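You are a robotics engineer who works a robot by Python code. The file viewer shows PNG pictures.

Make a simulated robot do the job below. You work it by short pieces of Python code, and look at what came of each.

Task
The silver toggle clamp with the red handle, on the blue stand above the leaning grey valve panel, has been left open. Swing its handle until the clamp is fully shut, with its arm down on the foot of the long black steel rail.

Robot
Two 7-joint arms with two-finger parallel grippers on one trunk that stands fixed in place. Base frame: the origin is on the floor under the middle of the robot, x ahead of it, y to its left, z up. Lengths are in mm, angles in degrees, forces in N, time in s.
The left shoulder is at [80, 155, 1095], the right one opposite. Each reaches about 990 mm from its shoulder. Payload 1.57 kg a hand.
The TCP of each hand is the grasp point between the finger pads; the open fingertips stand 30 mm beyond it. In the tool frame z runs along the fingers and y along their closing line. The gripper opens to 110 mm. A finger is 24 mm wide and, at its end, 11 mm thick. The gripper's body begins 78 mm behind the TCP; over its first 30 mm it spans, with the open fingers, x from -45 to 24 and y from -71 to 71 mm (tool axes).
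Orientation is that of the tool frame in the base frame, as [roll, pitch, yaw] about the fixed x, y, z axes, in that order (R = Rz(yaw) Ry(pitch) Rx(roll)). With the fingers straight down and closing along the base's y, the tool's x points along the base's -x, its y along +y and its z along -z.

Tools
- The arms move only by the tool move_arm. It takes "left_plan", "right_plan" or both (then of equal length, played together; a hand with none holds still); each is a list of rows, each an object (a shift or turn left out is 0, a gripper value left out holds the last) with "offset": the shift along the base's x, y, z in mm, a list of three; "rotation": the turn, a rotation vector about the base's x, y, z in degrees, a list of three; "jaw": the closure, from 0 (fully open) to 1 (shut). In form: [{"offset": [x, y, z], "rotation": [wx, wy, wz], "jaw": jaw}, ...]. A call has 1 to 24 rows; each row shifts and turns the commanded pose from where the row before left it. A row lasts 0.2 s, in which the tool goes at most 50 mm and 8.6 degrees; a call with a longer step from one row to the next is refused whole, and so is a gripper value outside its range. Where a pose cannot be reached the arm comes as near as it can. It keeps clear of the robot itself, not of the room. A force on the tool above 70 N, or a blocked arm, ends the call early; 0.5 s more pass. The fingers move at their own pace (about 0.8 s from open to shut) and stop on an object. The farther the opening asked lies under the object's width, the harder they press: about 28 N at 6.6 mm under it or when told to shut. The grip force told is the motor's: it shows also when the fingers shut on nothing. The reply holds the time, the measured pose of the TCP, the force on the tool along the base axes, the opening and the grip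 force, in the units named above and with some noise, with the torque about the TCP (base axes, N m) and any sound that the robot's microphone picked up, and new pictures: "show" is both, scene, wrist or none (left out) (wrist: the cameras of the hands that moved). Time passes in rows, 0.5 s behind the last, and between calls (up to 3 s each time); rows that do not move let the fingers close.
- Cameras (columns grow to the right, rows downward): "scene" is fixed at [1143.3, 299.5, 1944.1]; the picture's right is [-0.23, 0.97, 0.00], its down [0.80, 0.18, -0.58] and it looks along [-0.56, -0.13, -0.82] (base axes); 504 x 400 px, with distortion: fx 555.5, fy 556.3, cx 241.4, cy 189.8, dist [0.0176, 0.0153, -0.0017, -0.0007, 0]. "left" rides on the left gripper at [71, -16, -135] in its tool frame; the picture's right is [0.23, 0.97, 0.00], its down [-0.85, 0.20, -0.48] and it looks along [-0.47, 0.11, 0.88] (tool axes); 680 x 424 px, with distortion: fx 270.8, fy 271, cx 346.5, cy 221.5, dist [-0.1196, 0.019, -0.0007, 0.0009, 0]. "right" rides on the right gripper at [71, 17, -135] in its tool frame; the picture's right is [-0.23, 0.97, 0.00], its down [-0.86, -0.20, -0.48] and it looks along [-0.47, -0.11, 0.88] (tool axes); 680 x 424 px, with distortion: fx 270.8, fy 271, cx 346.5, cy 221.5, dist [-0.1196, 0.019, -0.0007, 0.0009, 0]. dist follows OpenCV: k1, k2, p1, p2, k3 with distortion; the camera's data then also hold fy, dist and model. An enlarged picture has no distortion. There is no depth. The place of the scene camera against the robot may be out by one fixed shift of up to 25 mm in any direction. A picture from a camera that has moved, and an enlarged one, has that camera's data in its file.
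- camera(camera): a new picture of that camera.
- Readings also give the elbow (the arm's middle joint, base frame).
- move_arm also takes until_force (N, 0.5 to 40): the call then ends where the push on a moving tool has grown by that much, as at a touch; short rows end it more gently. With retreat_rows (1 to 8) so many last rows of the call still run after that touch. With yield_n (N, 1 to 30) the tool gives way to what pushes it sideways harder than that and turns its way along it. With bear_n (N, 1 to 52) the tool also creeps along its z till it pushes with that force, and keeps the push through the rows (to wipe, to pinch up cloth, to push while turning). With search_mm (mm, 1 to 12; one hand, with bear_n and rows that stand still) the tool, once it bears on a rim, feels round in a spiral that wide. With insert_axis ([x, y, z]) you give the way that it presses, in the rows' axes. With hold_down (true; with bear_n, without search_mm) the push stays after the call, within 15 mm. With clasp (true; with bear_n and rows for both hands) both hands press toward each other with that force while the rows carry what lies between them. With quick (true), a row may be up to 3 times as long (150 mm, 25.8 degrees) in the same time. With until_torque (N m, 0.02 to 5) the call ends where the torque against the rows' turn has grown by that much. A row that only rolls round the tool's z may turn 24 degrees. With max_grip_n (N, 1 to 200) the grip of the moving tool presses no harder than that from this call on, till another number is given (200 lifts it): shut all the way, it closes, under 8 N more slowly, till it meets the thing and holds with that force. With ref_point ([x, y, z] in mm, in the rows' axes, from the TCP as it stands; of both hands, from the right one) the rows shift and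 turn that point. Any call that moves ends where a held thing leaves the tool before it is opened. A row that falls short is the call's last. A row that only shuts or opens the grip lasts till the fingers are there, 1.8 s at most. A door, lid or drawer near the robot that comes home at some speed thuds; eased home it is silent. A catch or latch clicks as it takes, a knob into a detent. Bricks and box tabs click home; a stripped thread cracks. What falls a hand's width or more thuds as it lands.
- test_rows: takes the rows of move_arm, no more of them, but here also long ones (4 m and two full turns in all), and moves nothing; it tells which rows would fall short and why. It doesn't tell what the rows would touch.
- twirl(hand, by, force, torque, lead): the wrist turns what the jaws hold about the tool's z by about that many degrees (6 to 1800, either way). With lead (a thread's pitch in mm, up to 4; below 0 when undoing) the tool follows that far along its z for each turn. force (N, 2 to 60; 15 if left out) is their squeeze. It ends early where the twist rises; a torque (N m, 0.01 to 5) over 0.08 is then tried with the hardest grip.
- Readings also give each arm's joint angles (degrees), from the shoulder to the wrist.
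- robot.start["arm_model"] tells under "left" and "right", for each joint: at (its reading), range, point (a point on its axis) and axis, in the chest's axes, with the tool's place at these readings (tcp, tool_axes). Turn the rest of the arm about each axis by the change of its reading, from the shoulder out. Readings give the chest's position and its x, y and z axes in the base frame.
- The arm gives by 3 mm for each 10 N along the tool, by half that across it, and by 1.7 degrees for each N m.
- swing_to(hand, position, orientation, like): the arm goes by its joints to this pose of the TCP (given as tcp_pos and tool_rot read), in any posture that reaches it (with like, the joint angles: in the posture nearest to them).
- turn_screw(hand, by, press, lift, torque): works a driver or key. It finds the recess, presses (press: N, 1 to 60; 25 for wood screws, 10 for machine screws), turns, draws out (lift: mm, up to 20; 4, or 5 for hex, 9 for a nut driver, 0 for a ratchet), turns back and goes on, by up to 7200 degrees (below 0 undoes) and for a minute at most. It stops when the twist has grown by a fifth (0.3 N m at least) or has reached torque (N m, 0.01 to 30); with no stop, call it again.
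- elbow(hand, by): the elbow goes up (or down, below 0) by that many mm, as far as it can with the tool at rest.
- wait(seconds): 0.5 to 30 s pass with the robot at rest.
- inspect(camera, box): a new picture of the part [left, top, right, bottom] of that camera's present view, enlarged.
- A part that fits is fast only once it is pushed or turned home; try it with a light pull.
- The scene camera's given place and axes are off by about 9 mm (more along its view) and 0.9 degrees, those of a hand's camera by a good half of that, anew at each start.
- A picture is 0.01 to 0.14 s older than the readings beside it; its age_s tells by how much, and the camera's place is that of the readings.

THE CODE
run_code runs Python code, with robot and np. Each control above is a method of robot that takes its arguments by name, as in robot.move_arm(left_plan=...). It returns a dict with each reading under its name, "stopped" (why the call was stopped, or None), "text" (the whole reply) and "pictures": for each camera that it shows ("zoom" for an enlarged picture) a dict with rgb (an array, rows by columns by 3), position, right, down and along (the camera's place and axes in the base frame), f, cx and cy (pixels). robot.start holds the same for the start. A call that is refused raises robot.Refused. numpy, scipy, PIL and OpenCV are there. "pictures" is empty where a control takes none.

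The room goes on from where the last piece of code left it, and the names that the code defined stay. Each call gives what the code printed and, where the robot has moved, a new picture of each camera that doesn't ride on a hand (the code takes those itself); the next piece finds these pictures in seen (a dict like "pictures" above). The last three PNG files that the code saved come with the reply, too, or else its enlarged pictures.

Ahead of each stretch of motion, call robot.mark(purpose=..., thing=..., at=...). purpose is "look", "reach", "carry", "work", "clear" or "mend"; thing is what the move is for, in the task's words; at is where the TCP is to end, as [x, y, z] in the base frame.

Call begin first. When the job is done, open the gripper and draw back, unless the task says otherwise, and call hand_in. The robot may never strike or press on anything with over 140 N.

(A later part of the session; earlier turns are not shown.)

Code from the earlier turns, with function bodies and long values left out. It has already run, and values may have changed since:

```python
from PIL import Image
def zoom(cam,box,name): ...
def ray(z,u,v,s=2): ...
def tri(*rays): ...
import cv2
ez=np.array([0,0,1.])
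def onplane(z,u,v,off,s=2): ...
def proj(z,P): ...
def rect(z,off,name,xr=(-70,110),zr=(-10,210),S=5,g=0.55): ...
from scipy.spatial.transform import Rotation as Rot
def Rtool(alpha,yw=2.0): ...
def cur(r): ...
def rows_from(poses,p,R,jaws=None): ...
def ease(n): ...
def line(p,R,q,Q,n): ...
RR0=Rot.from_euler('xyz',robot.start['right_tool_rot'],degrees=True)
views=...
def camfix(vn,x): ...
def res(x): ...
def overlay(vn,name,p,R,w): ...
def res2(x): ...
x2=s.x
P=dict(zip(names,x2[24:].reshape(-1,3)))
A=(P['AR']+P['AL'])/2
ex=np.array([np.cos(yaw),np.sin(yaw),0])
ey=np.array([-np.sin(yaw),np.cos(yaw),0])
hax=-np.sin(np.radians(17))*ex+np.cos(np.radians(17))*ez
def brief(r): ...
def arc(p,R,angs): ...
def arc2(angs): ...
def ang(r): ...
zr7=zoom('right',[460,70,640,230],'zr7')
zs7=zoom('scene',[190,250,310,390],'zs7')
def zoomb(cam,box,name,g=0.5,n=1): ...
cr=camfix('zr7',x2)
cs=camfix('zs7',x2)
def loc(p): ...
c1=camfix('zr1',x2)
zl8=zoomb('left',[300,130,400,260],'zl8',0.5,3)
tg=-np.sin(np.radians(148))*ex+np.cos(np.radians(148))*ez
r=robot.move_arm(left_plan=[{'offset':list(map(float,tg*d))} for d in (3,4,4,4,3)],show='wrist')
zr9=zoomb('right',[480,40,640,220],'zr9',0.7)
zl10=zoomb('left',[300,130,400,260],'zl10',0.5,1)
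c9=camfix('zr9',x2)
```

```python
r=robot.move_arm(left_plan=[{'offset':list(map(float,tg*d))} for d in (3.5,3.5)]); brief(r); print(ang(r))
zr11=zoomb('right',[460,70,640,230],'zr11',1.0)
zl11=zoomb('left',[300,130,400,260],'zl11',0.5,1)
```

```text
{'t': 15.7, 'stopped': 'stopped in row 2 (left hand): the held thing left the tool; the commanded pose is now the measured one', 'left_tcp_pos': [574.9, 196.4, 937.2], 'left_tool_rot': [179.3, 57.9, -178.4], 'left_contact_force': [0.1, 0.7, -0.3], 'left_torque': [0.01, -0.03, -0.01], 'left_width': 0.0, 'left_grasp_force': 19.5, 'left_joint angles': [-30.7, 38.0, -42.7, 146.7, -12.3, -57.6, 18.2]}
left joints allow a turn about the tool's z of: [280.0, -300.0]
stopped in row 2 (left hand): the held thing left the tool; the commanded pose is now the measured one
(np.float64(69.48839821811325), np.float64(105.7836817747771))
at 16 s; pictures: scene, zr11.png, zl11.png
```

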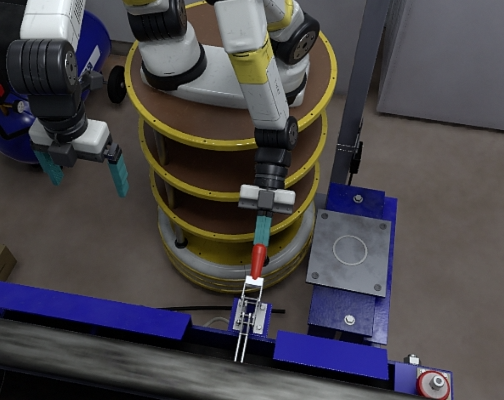

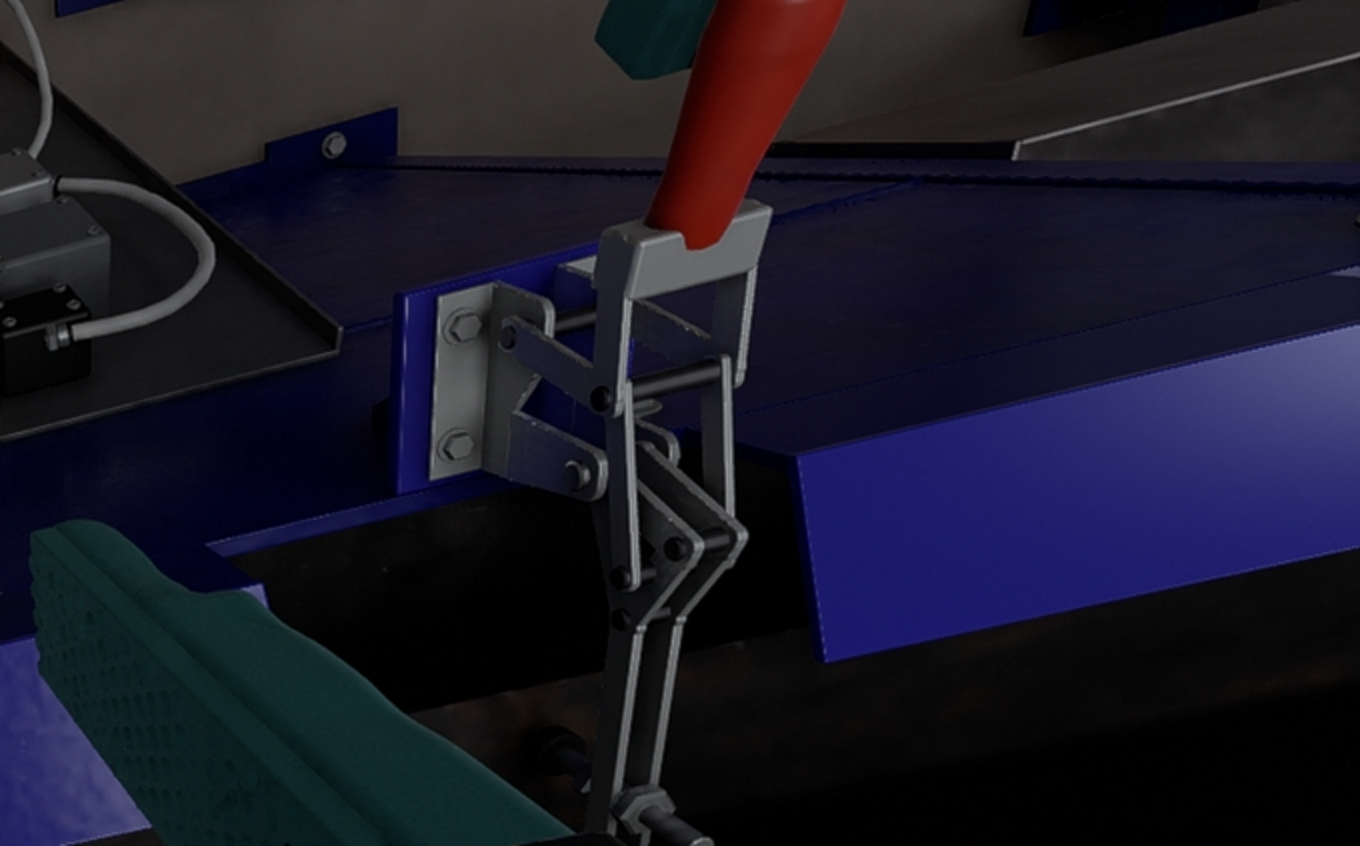

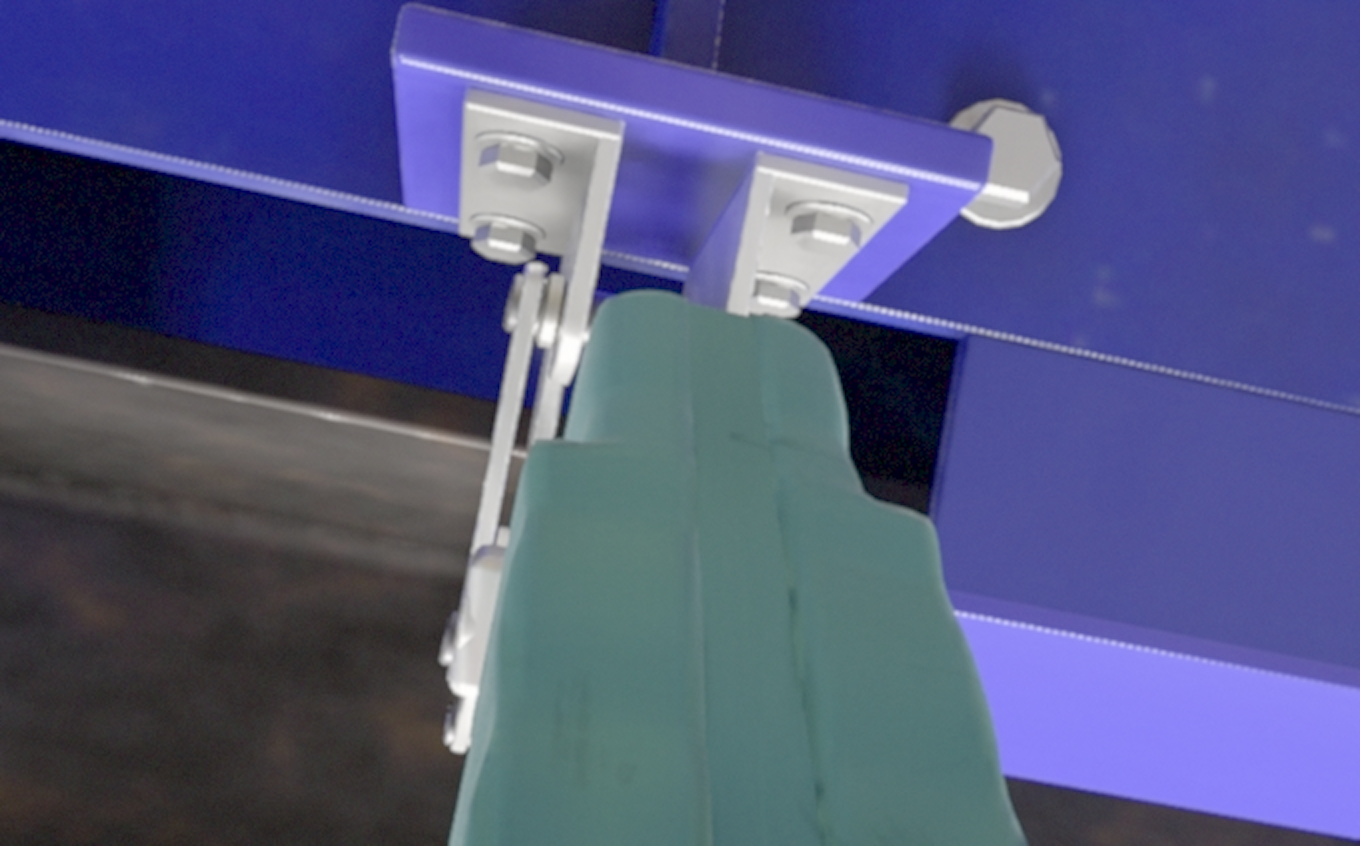

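```python
Q=Rot.from_rotvec(-51*ey,degrees=True)
ax51=Q.apply(hax); top51=A+Q.apply(P['top']-A); n51=np.cross(ey,ax51); print(top51,ax51,n51)
Pc=top51-16*ax51+12.3*n51
Rp=Rtool(18,1.8)
pp=Pc+14*n51-Rp.apply([11,0,29]); print(Pc,pp)
p,R=cur(r)
rows=[{'jaw':0.58}]+rows_from(line(p,R,pp,Rp,8),p,R)+[{'jaw':1.0}]
t=robot.test_rows(left_plan=rows+[{'offset':[-22,-0.7,-45]}])['text'];print(t)
if 'every row' in t and n51[2]>0:
    robot.mark(purpose='mend',thing='red handle of the toggle clamp',at=[float(x) for x in pp])
    r=robot.move_arm(left_plan=rows); brief(r)
    zr12=zoomb('right',[500,20,660,200],'zr12',0.7)
    zl12=zoomb('left',[280,80,430,240],'zl12',0.7,1)
    zs12=zoom('scene',[220,205,300,305],'zs12')
```

```text
[578.76075589 196.58517826 971.52605402] [-0.92672635 -0.02912355  0.37460659] [0.37442175 0.01176668 0.92718385]
[598.19376492 197.19588517 976.93670994] [ 604.935058    197.40773884 1020.89710981]
every row is in reach
{'t': 19.4, 'stopped': None, 'left_tcp_pos': [605.8, 197.3, 1021.0], 'left_tool_rot': [-179.9, 17.9, -178.2], 'left_contact_force': [-0.5, 0.5, -1.0], 'left_torque': [0.02, -0.01, 0.01], 'left_width': 0.0, 'left_grasp_force': 20.8, 'left_joint angles': [6.1, 18.0, 5.1, 112.7, -19.6, 32.3, 13.9]}
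left joints allow a turn about the tool's z of: [220.0, -230.0]
3.96 times; it has an f, cx and cy of its own {'position': array([1143.3,  299.5, 1944.1]), 'right': array([-0.2253,  0.9743,  0.    ]), 'down': array([ 0.7962,  0.1841, -0.5763]), 'along': array([-0.5615, -0.1298, -0.8172]), 'f': 2199.9, 'cx': 178.2, 'cy': -60.2, 'age_s': 0.031} (396, 504, 3)
at 19 s; pictures: scene, zr12.png, zl12.png, zs12.png
```

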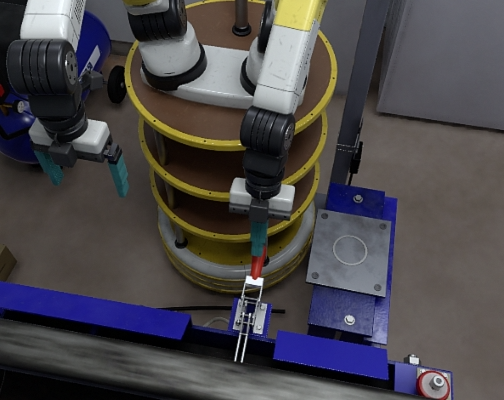

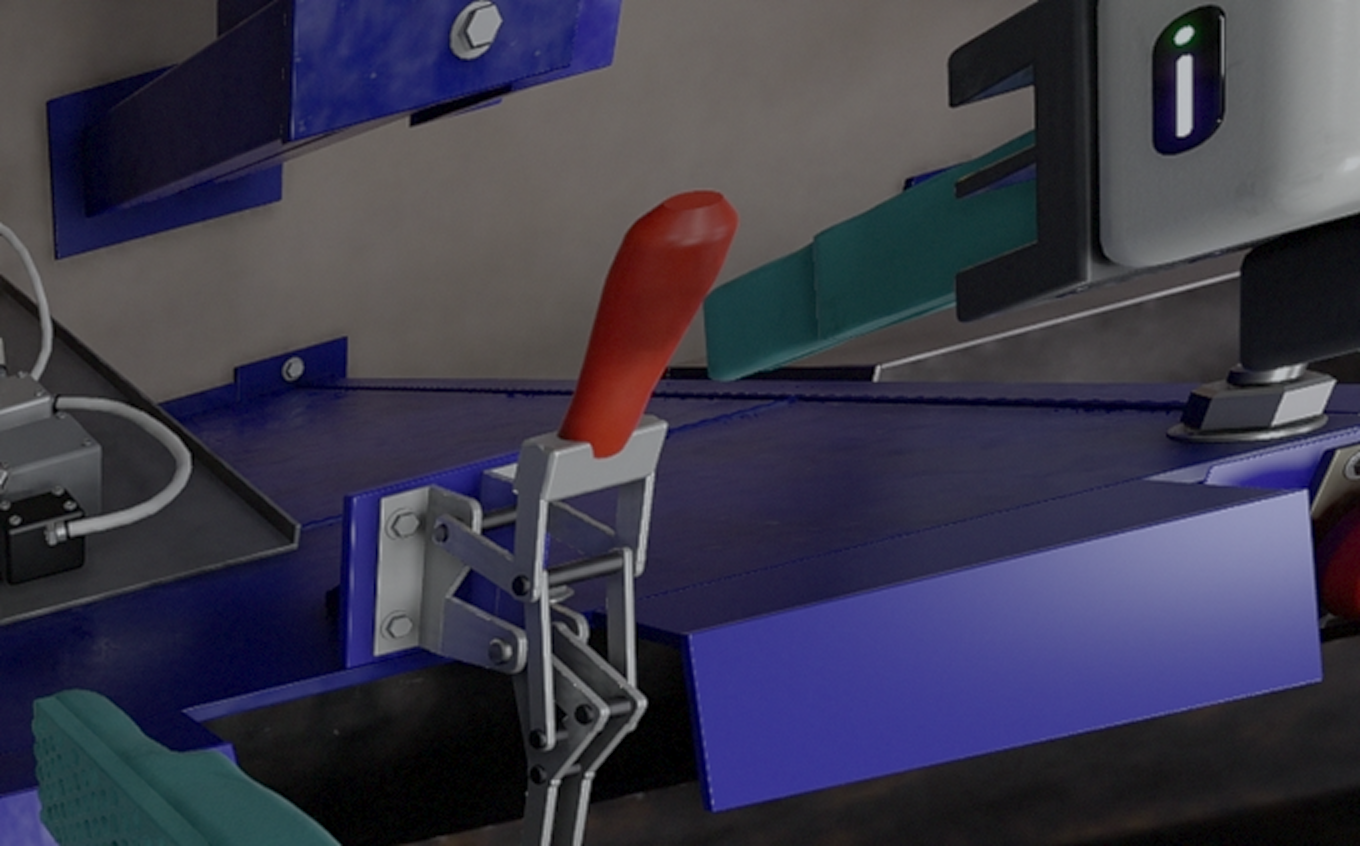

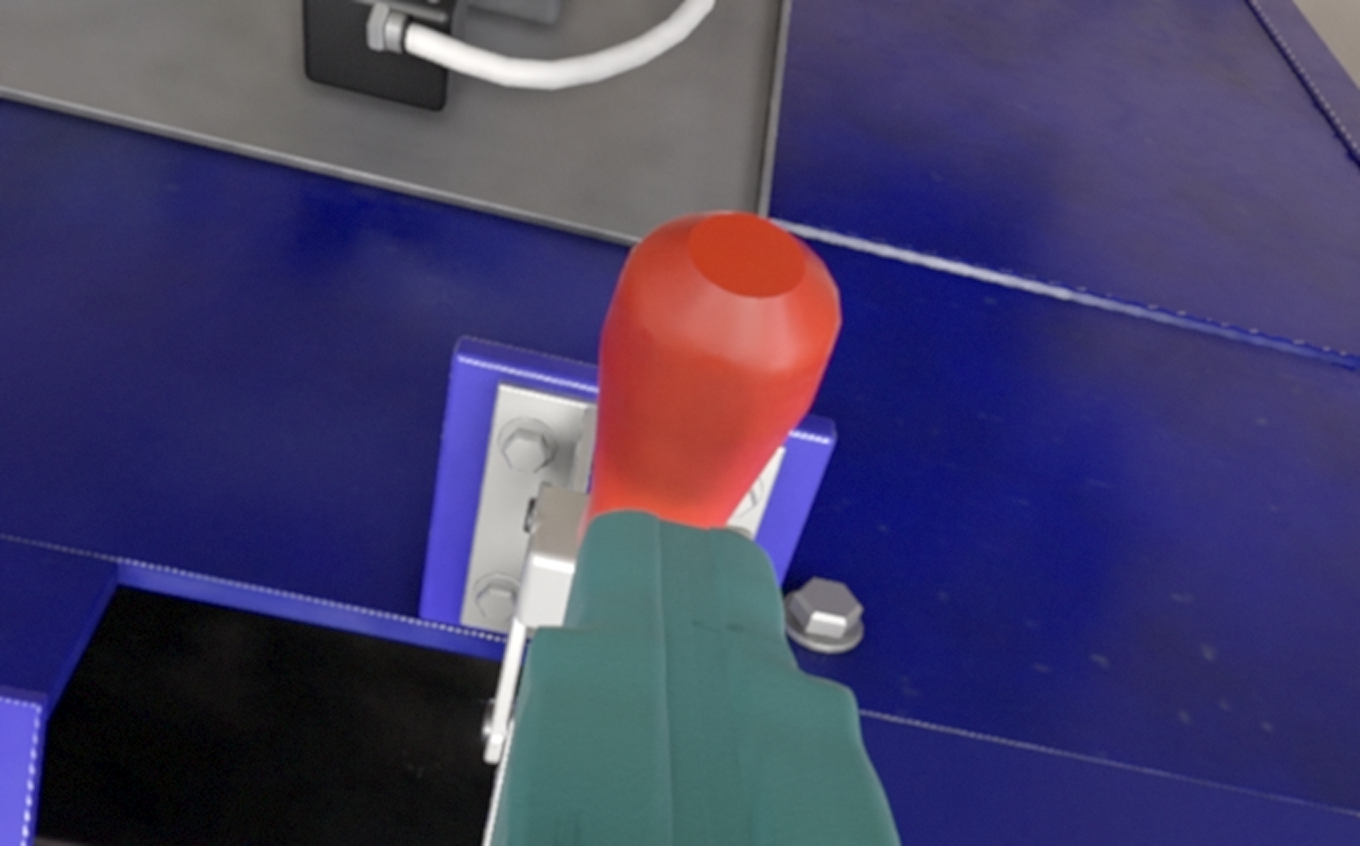

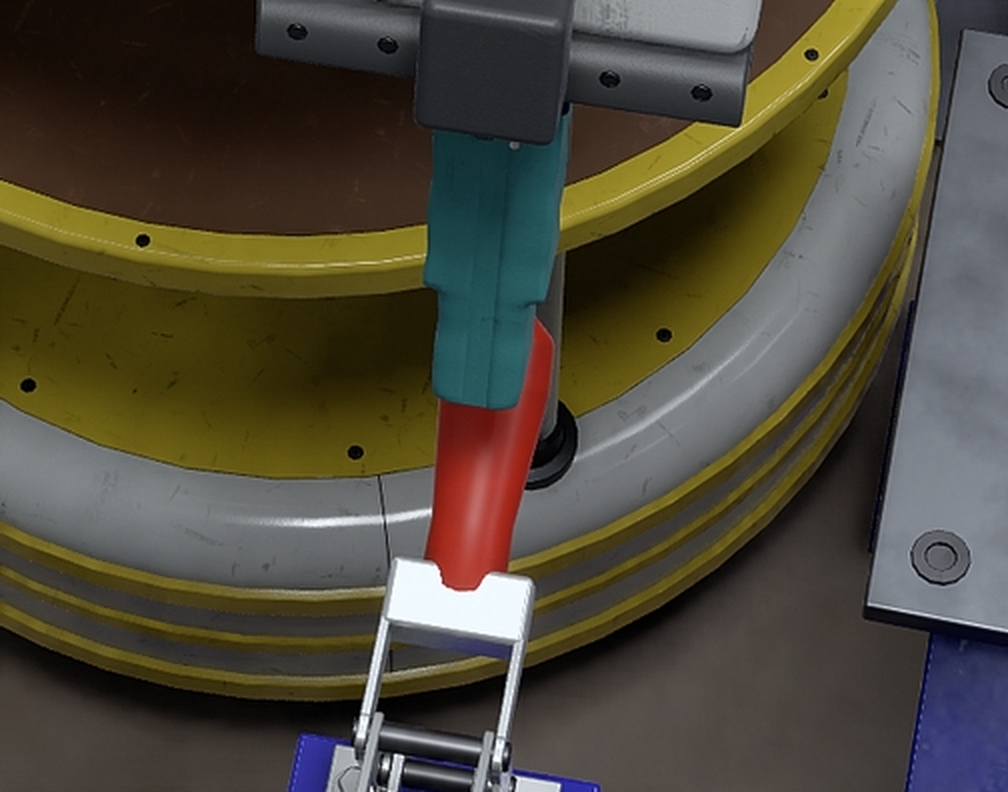

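```python
p,R=cur(r)
views['zl12']=(zl12,'L',R);views['zr12']=(zr12,'R',RR0)
cl=camfix('zl12',x2);cr=camfix('zr12',x2)
tp,e=tri(ray(cl,747,255),ray(cr,693,201));print('top',tp,e,top51)
if abs(tp[1]-top51[1])<3:
    dn=-0.45*ex-0.893*ez
    offs=[-n51*4-ex*0.7,-n51*5-ex*0.7,-n51*5-ex*0.6]+[dn*3]*8+[dn*2,dn*1]
    robot.mark(purpose='work',thing='red handle of the toggle clamp',at=[float(x) for x in p+sum(offs)-dn*10])
    r=robot.move_arm(left_plan=[{'offset':list(map(float,o))} for o in offs]); brief(r); print('cmd',pp+sum(offs))
    zr13=zoomb('right',[460,70,640,230],'zr13',0.8)
    zl13=zoomb('left',[280,80,430,240],'zl13',0.7,1)
    zs13=zoom('scene',[190,230,310,370],'zs13')
```

```text
top [578.888038   197.03262525 969.35985845] [0.4, 0.4] [578.76075589 196.58517826 971.52605402]
{'t': 22.4, 'stopped': None, 'left_tcp_pos': [587.7, 196.7, 996.1], 'left_tool_rot': [179.9, 18.6, -178.4], 'left_contact_force': [0.2, -1.1, 4.5], 'left_torque': [0.0, 0.17, 0.01], 'left_width': 0.0, 'left_grasp_force': 20.6, 'left_joint angles': [5.0, 18.2, 3.1, 118.0, -22.1, 26.2, 16.4]}
left joints allow a turn about the tool's z of: [230.0, -230.0]
cmd [585.55013571 196.79854312 983.80553585]
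2.83 times; it has an f, cx and cy of its own {'position': array([1143.3,  299.5, 1944.1]), 'right': array([-0.2253,  0.9743,  0.    ]), 'down': array([ 0.7962,  0.1841, -0.5763]), 'along': array([-0.5615, -0.1298, -0.8172]), 'f': 1572.5, 'cx': 227.6, 'cy': -113.9, 'age_s': 0.041} (396, 504, 3)
at 22 s; pictures: scene, zr13.png, zl13.png, zs13.png
```

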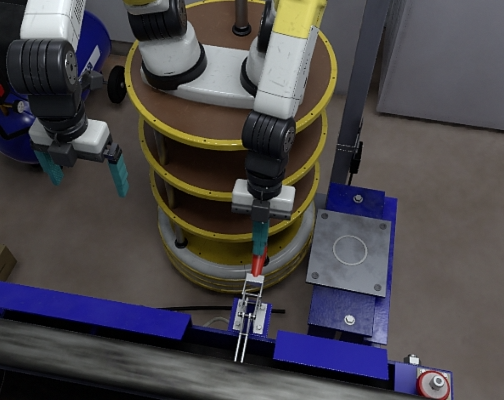

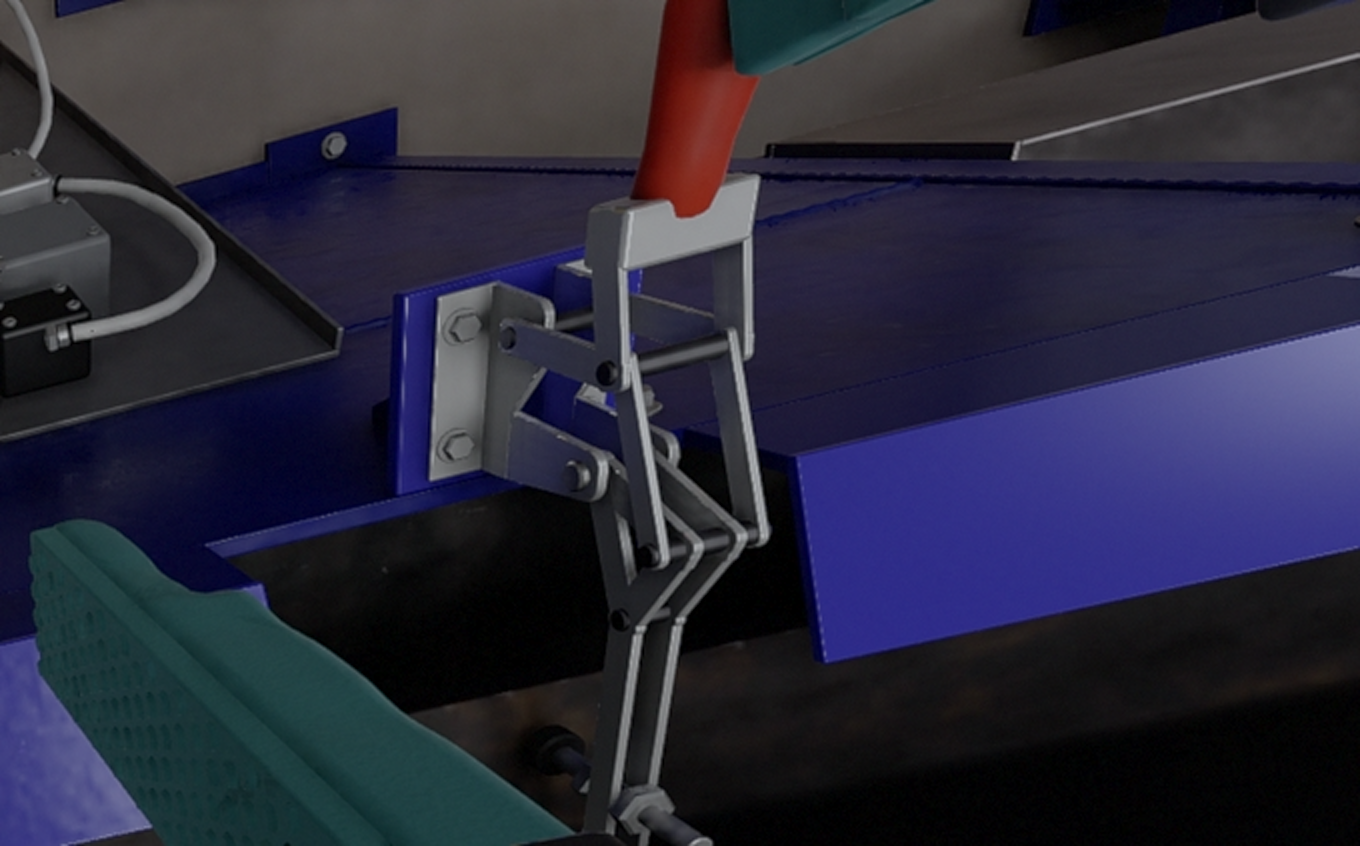

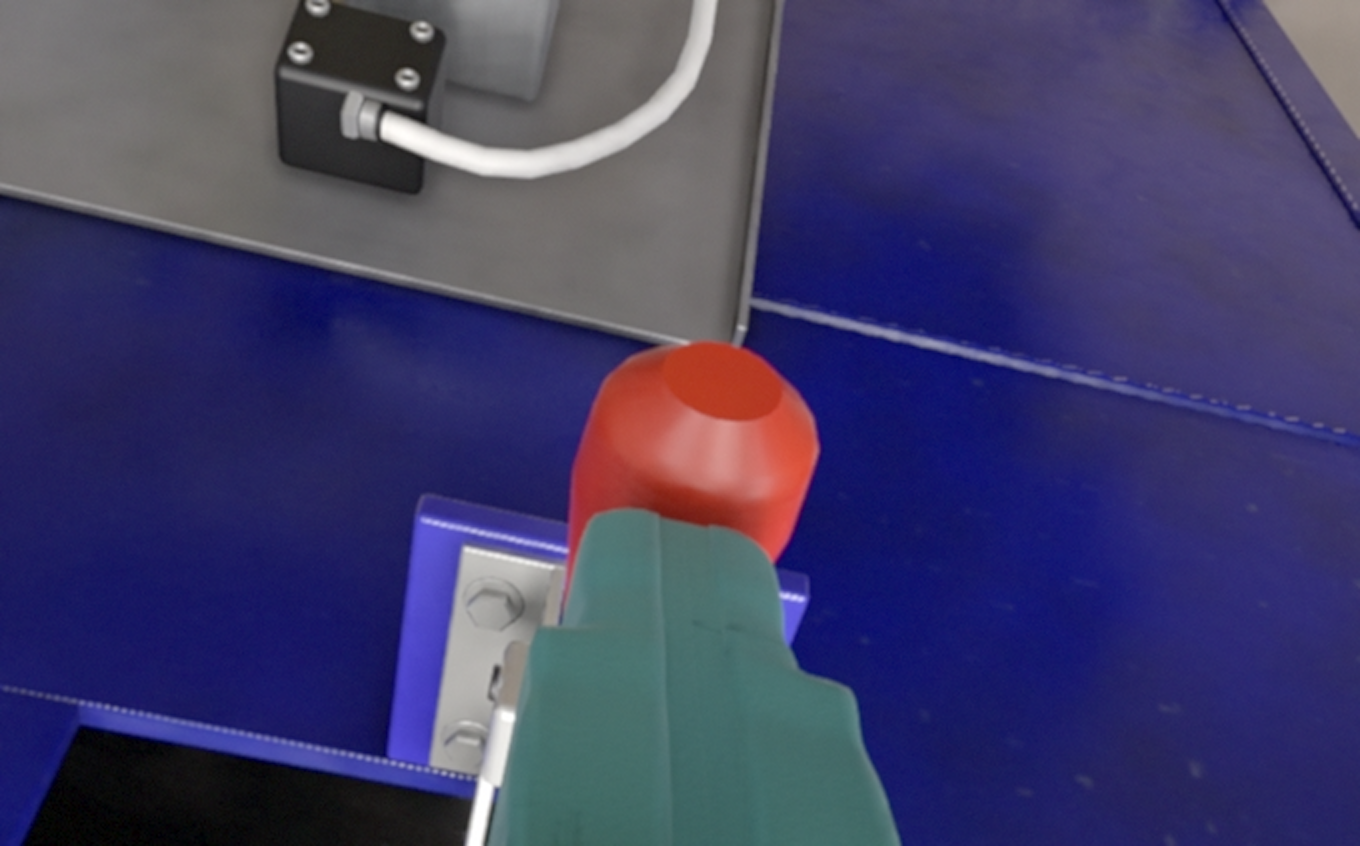

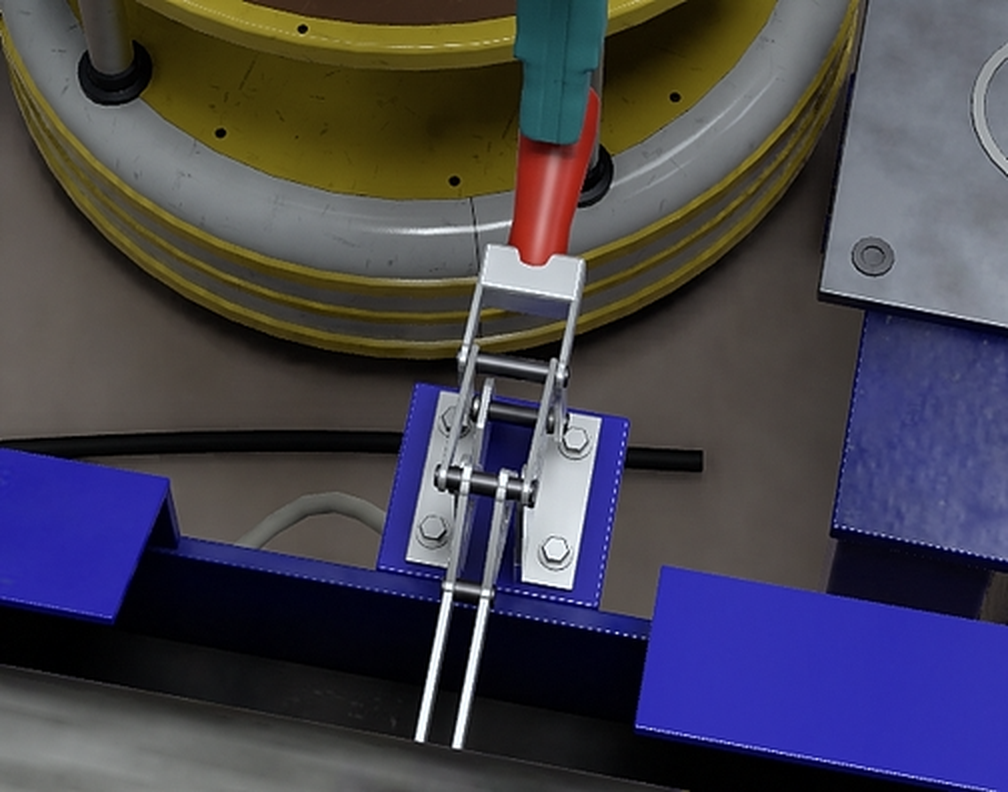

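```python
print(r['text'])
p,R=cur(r)
q=p+np.array([-45,0,110.])
robot.mark(purpose='clear',thing='red handle of the toggle clamp',at=[float(x) for x in q])
r=robot.move_arm(left_plan=rows_from(line(p,R,q,R,7),p,R,jaws=[None,None,0.7,0.4,0.1,0,0])); brief(r)
zr14=zoomb('right',[460,70,640,230],'zr14',0.8)
zs14=zoom('scene',[190,230,310,370],'zs14')
zl14=zoomb('left',[200,0,520,280],'zl14',0.6,2)
d=np.abs(zs14['rgb'].astype(float)-zs13['rgb'])[120:380,190:320];print('change of the clamp since release',d.mean(),np.percentile(d,99))
views['zr14']=(zr14,'R',RR0); c=camfix('zr14',x2)
for k,(uv,off) in {'A':((507,336),-19),'B':((605,374),-19),'C':((673,548),-8),'F':((646,555),-16)}.items(): print(k,loc(onplane(c,*uv,off)))
```

```text
t: 22.4
left_tcp_pos: [587.7, 196.7, 996.1]
left_tool_rot: [179.9, 18.6, -178.4]
left_contact_force: [0.2, -1.1, 4.5]
left_torque: [0.0, 0.17, 0.01]
left_width: 0.0
left_grasp_force: 20.6
left_joint angles: [5.0, 18.2, 3.1, 118.0, -22.1, 26.2, 16.4]
left_elbow: [238.2, 223.4, 1449.0]
right_tcp_pos: [631.7, -97.2, 1181.8]
right_tool_rot: [180.0, 0.0, -179.9]
right_contact_force: [0.0, -0.6, 0.6]
right_torque: [-0.02, 0.02, -0.02]
right_width: 110.2
right_grasp_force: 0.0
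right_joint angles: [-12.0, 26.6, -1.1, 72.3, -8.6, 82.8, 12.3]
right_elbow: [286.6, -165.5, 1432.7]
left joints allow a turn about the tool's z of: [230.0, -230.0]
chest position: [82.9, -0.2, 1094.2]
chest axes: [[1.0, 0.0, -0.0022], [0.0, 1.0, 0.0001], [0.0022, -0.0001, 1.0]]
{'t': 24.3, 'stopped': None, 'left_tcp_pos': [541.4, 197.9, 1094.3], 'left_tool_rot': [-180.0, 17.8, -178.2], 'left_contact_force': [0.0, 0.5, 0.3], 'left_torque': [-0.02, 0.01, 0.03], 'left_width': 109.8, 'left_grasp_force': 0.1, 'left_joint angles': [6.3, 4.4, 6.1, 117.9, -14.9, 40.3, 9.9]}
left joints allow a turn about the tool's z of: [180.0, -160.0]
2.83 times; it has an f, cx and cy of its own {'position': array([1143.3,  299.5, 1944.1]), 'right': array([-0.2253,  0.9743,  0.    ]), 'down': array([ 0.7962,  0.1841, -0.5763]), 'along': array([-0.5615, -0.1298, -0.8172]), 'f': 1572.5, 'cx': 227.6, 'cy': -113.9, 'age_s': 0.041} (396, 504, 3)
change of the clamp since release 1.870128205128205 13.0
A [ -0.4 -19.   -2.4]
B [  4.5 -19.   44.9]
C [55.8 -8.  65.6]
F [ 55.7 -16.   66.2]
at 24 s; pictures: scene, zr14.png, zs14.png, zl14.png
```

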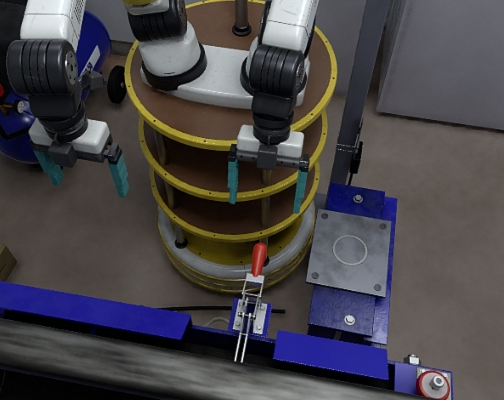

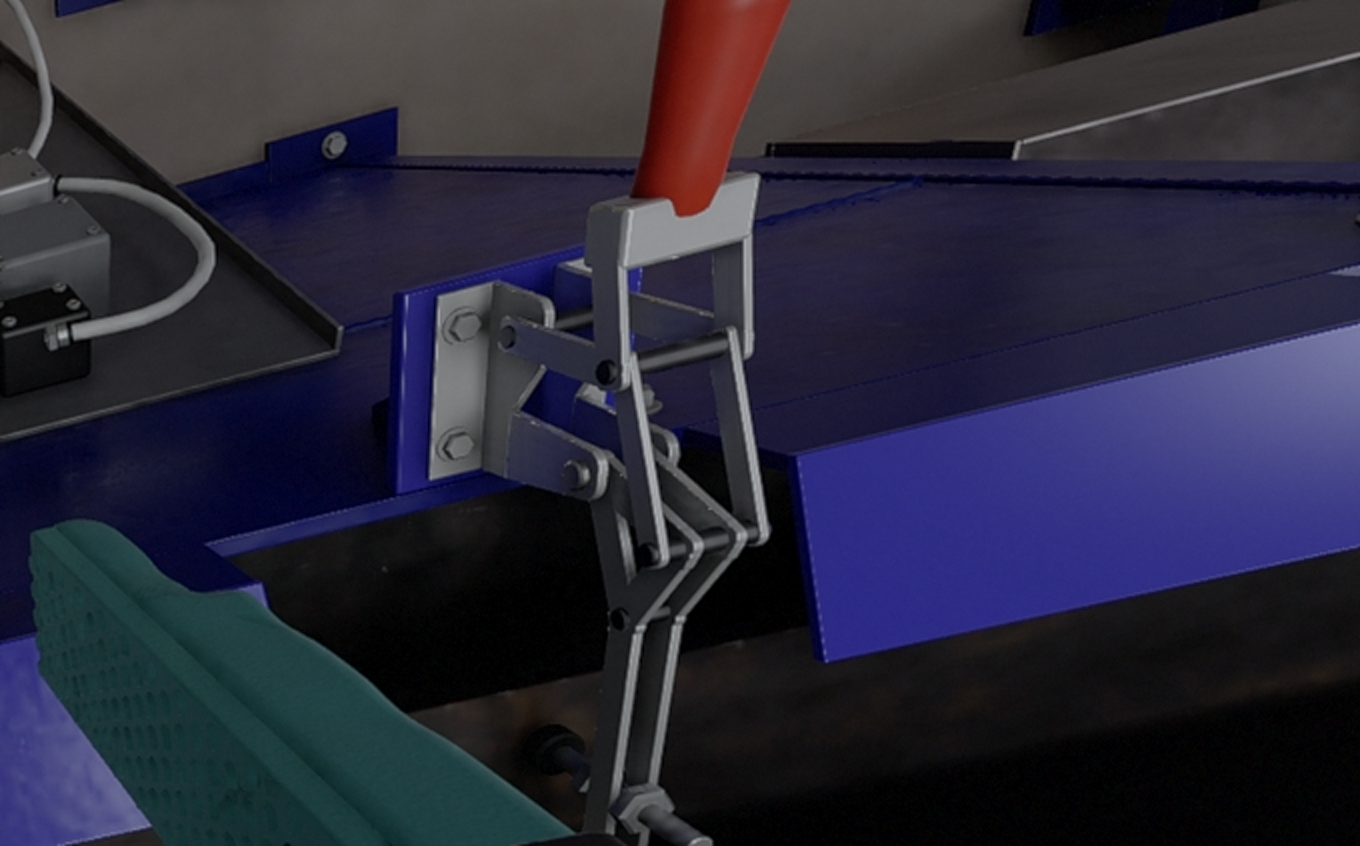

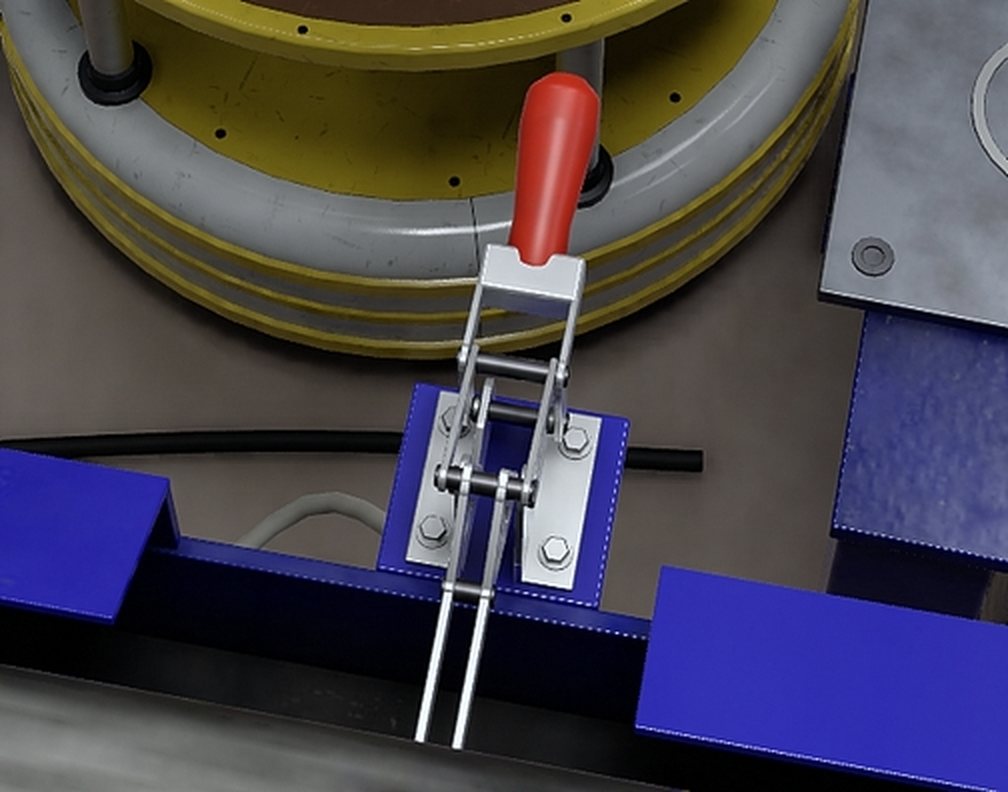

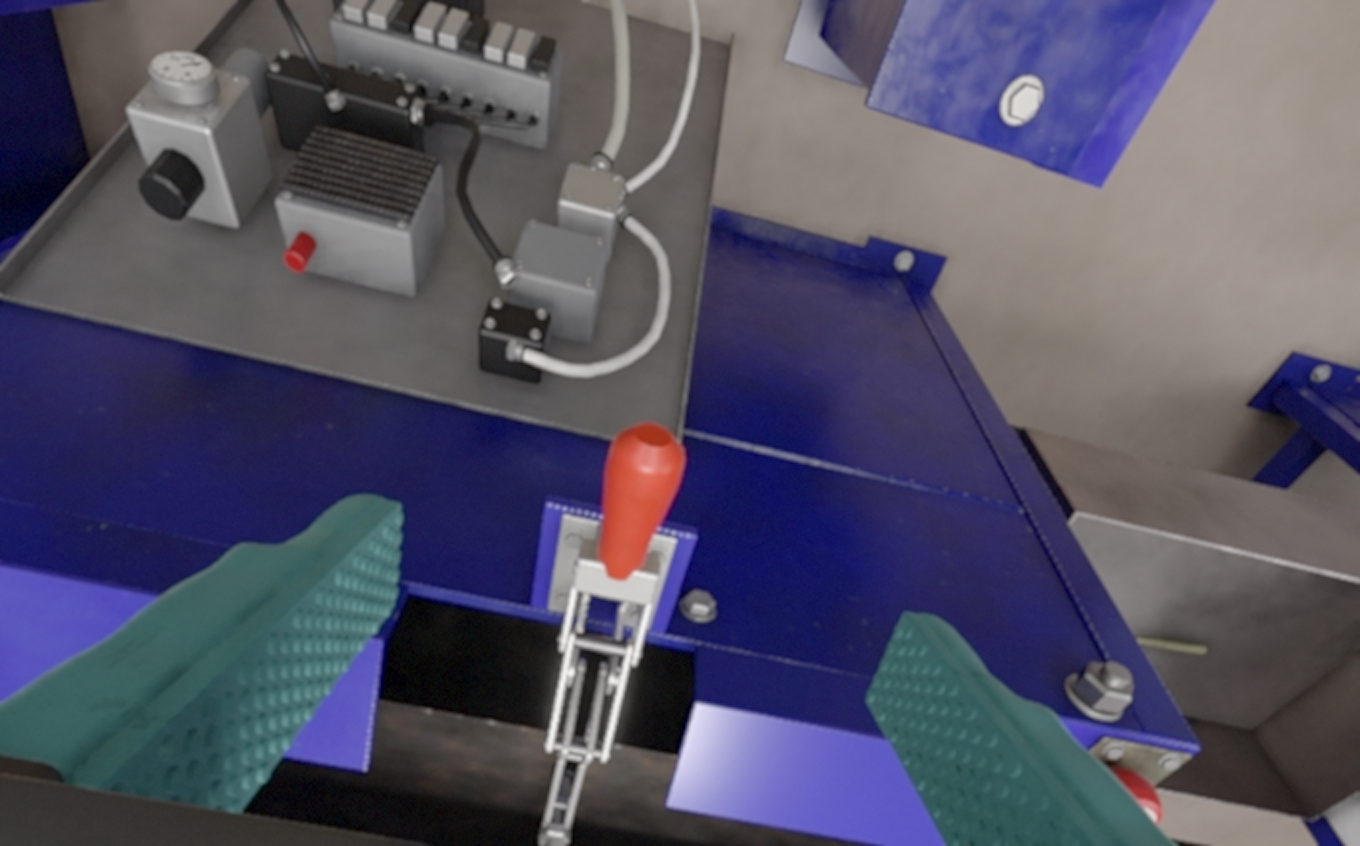

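Request:
hand_in()

```text
Handed in.
```

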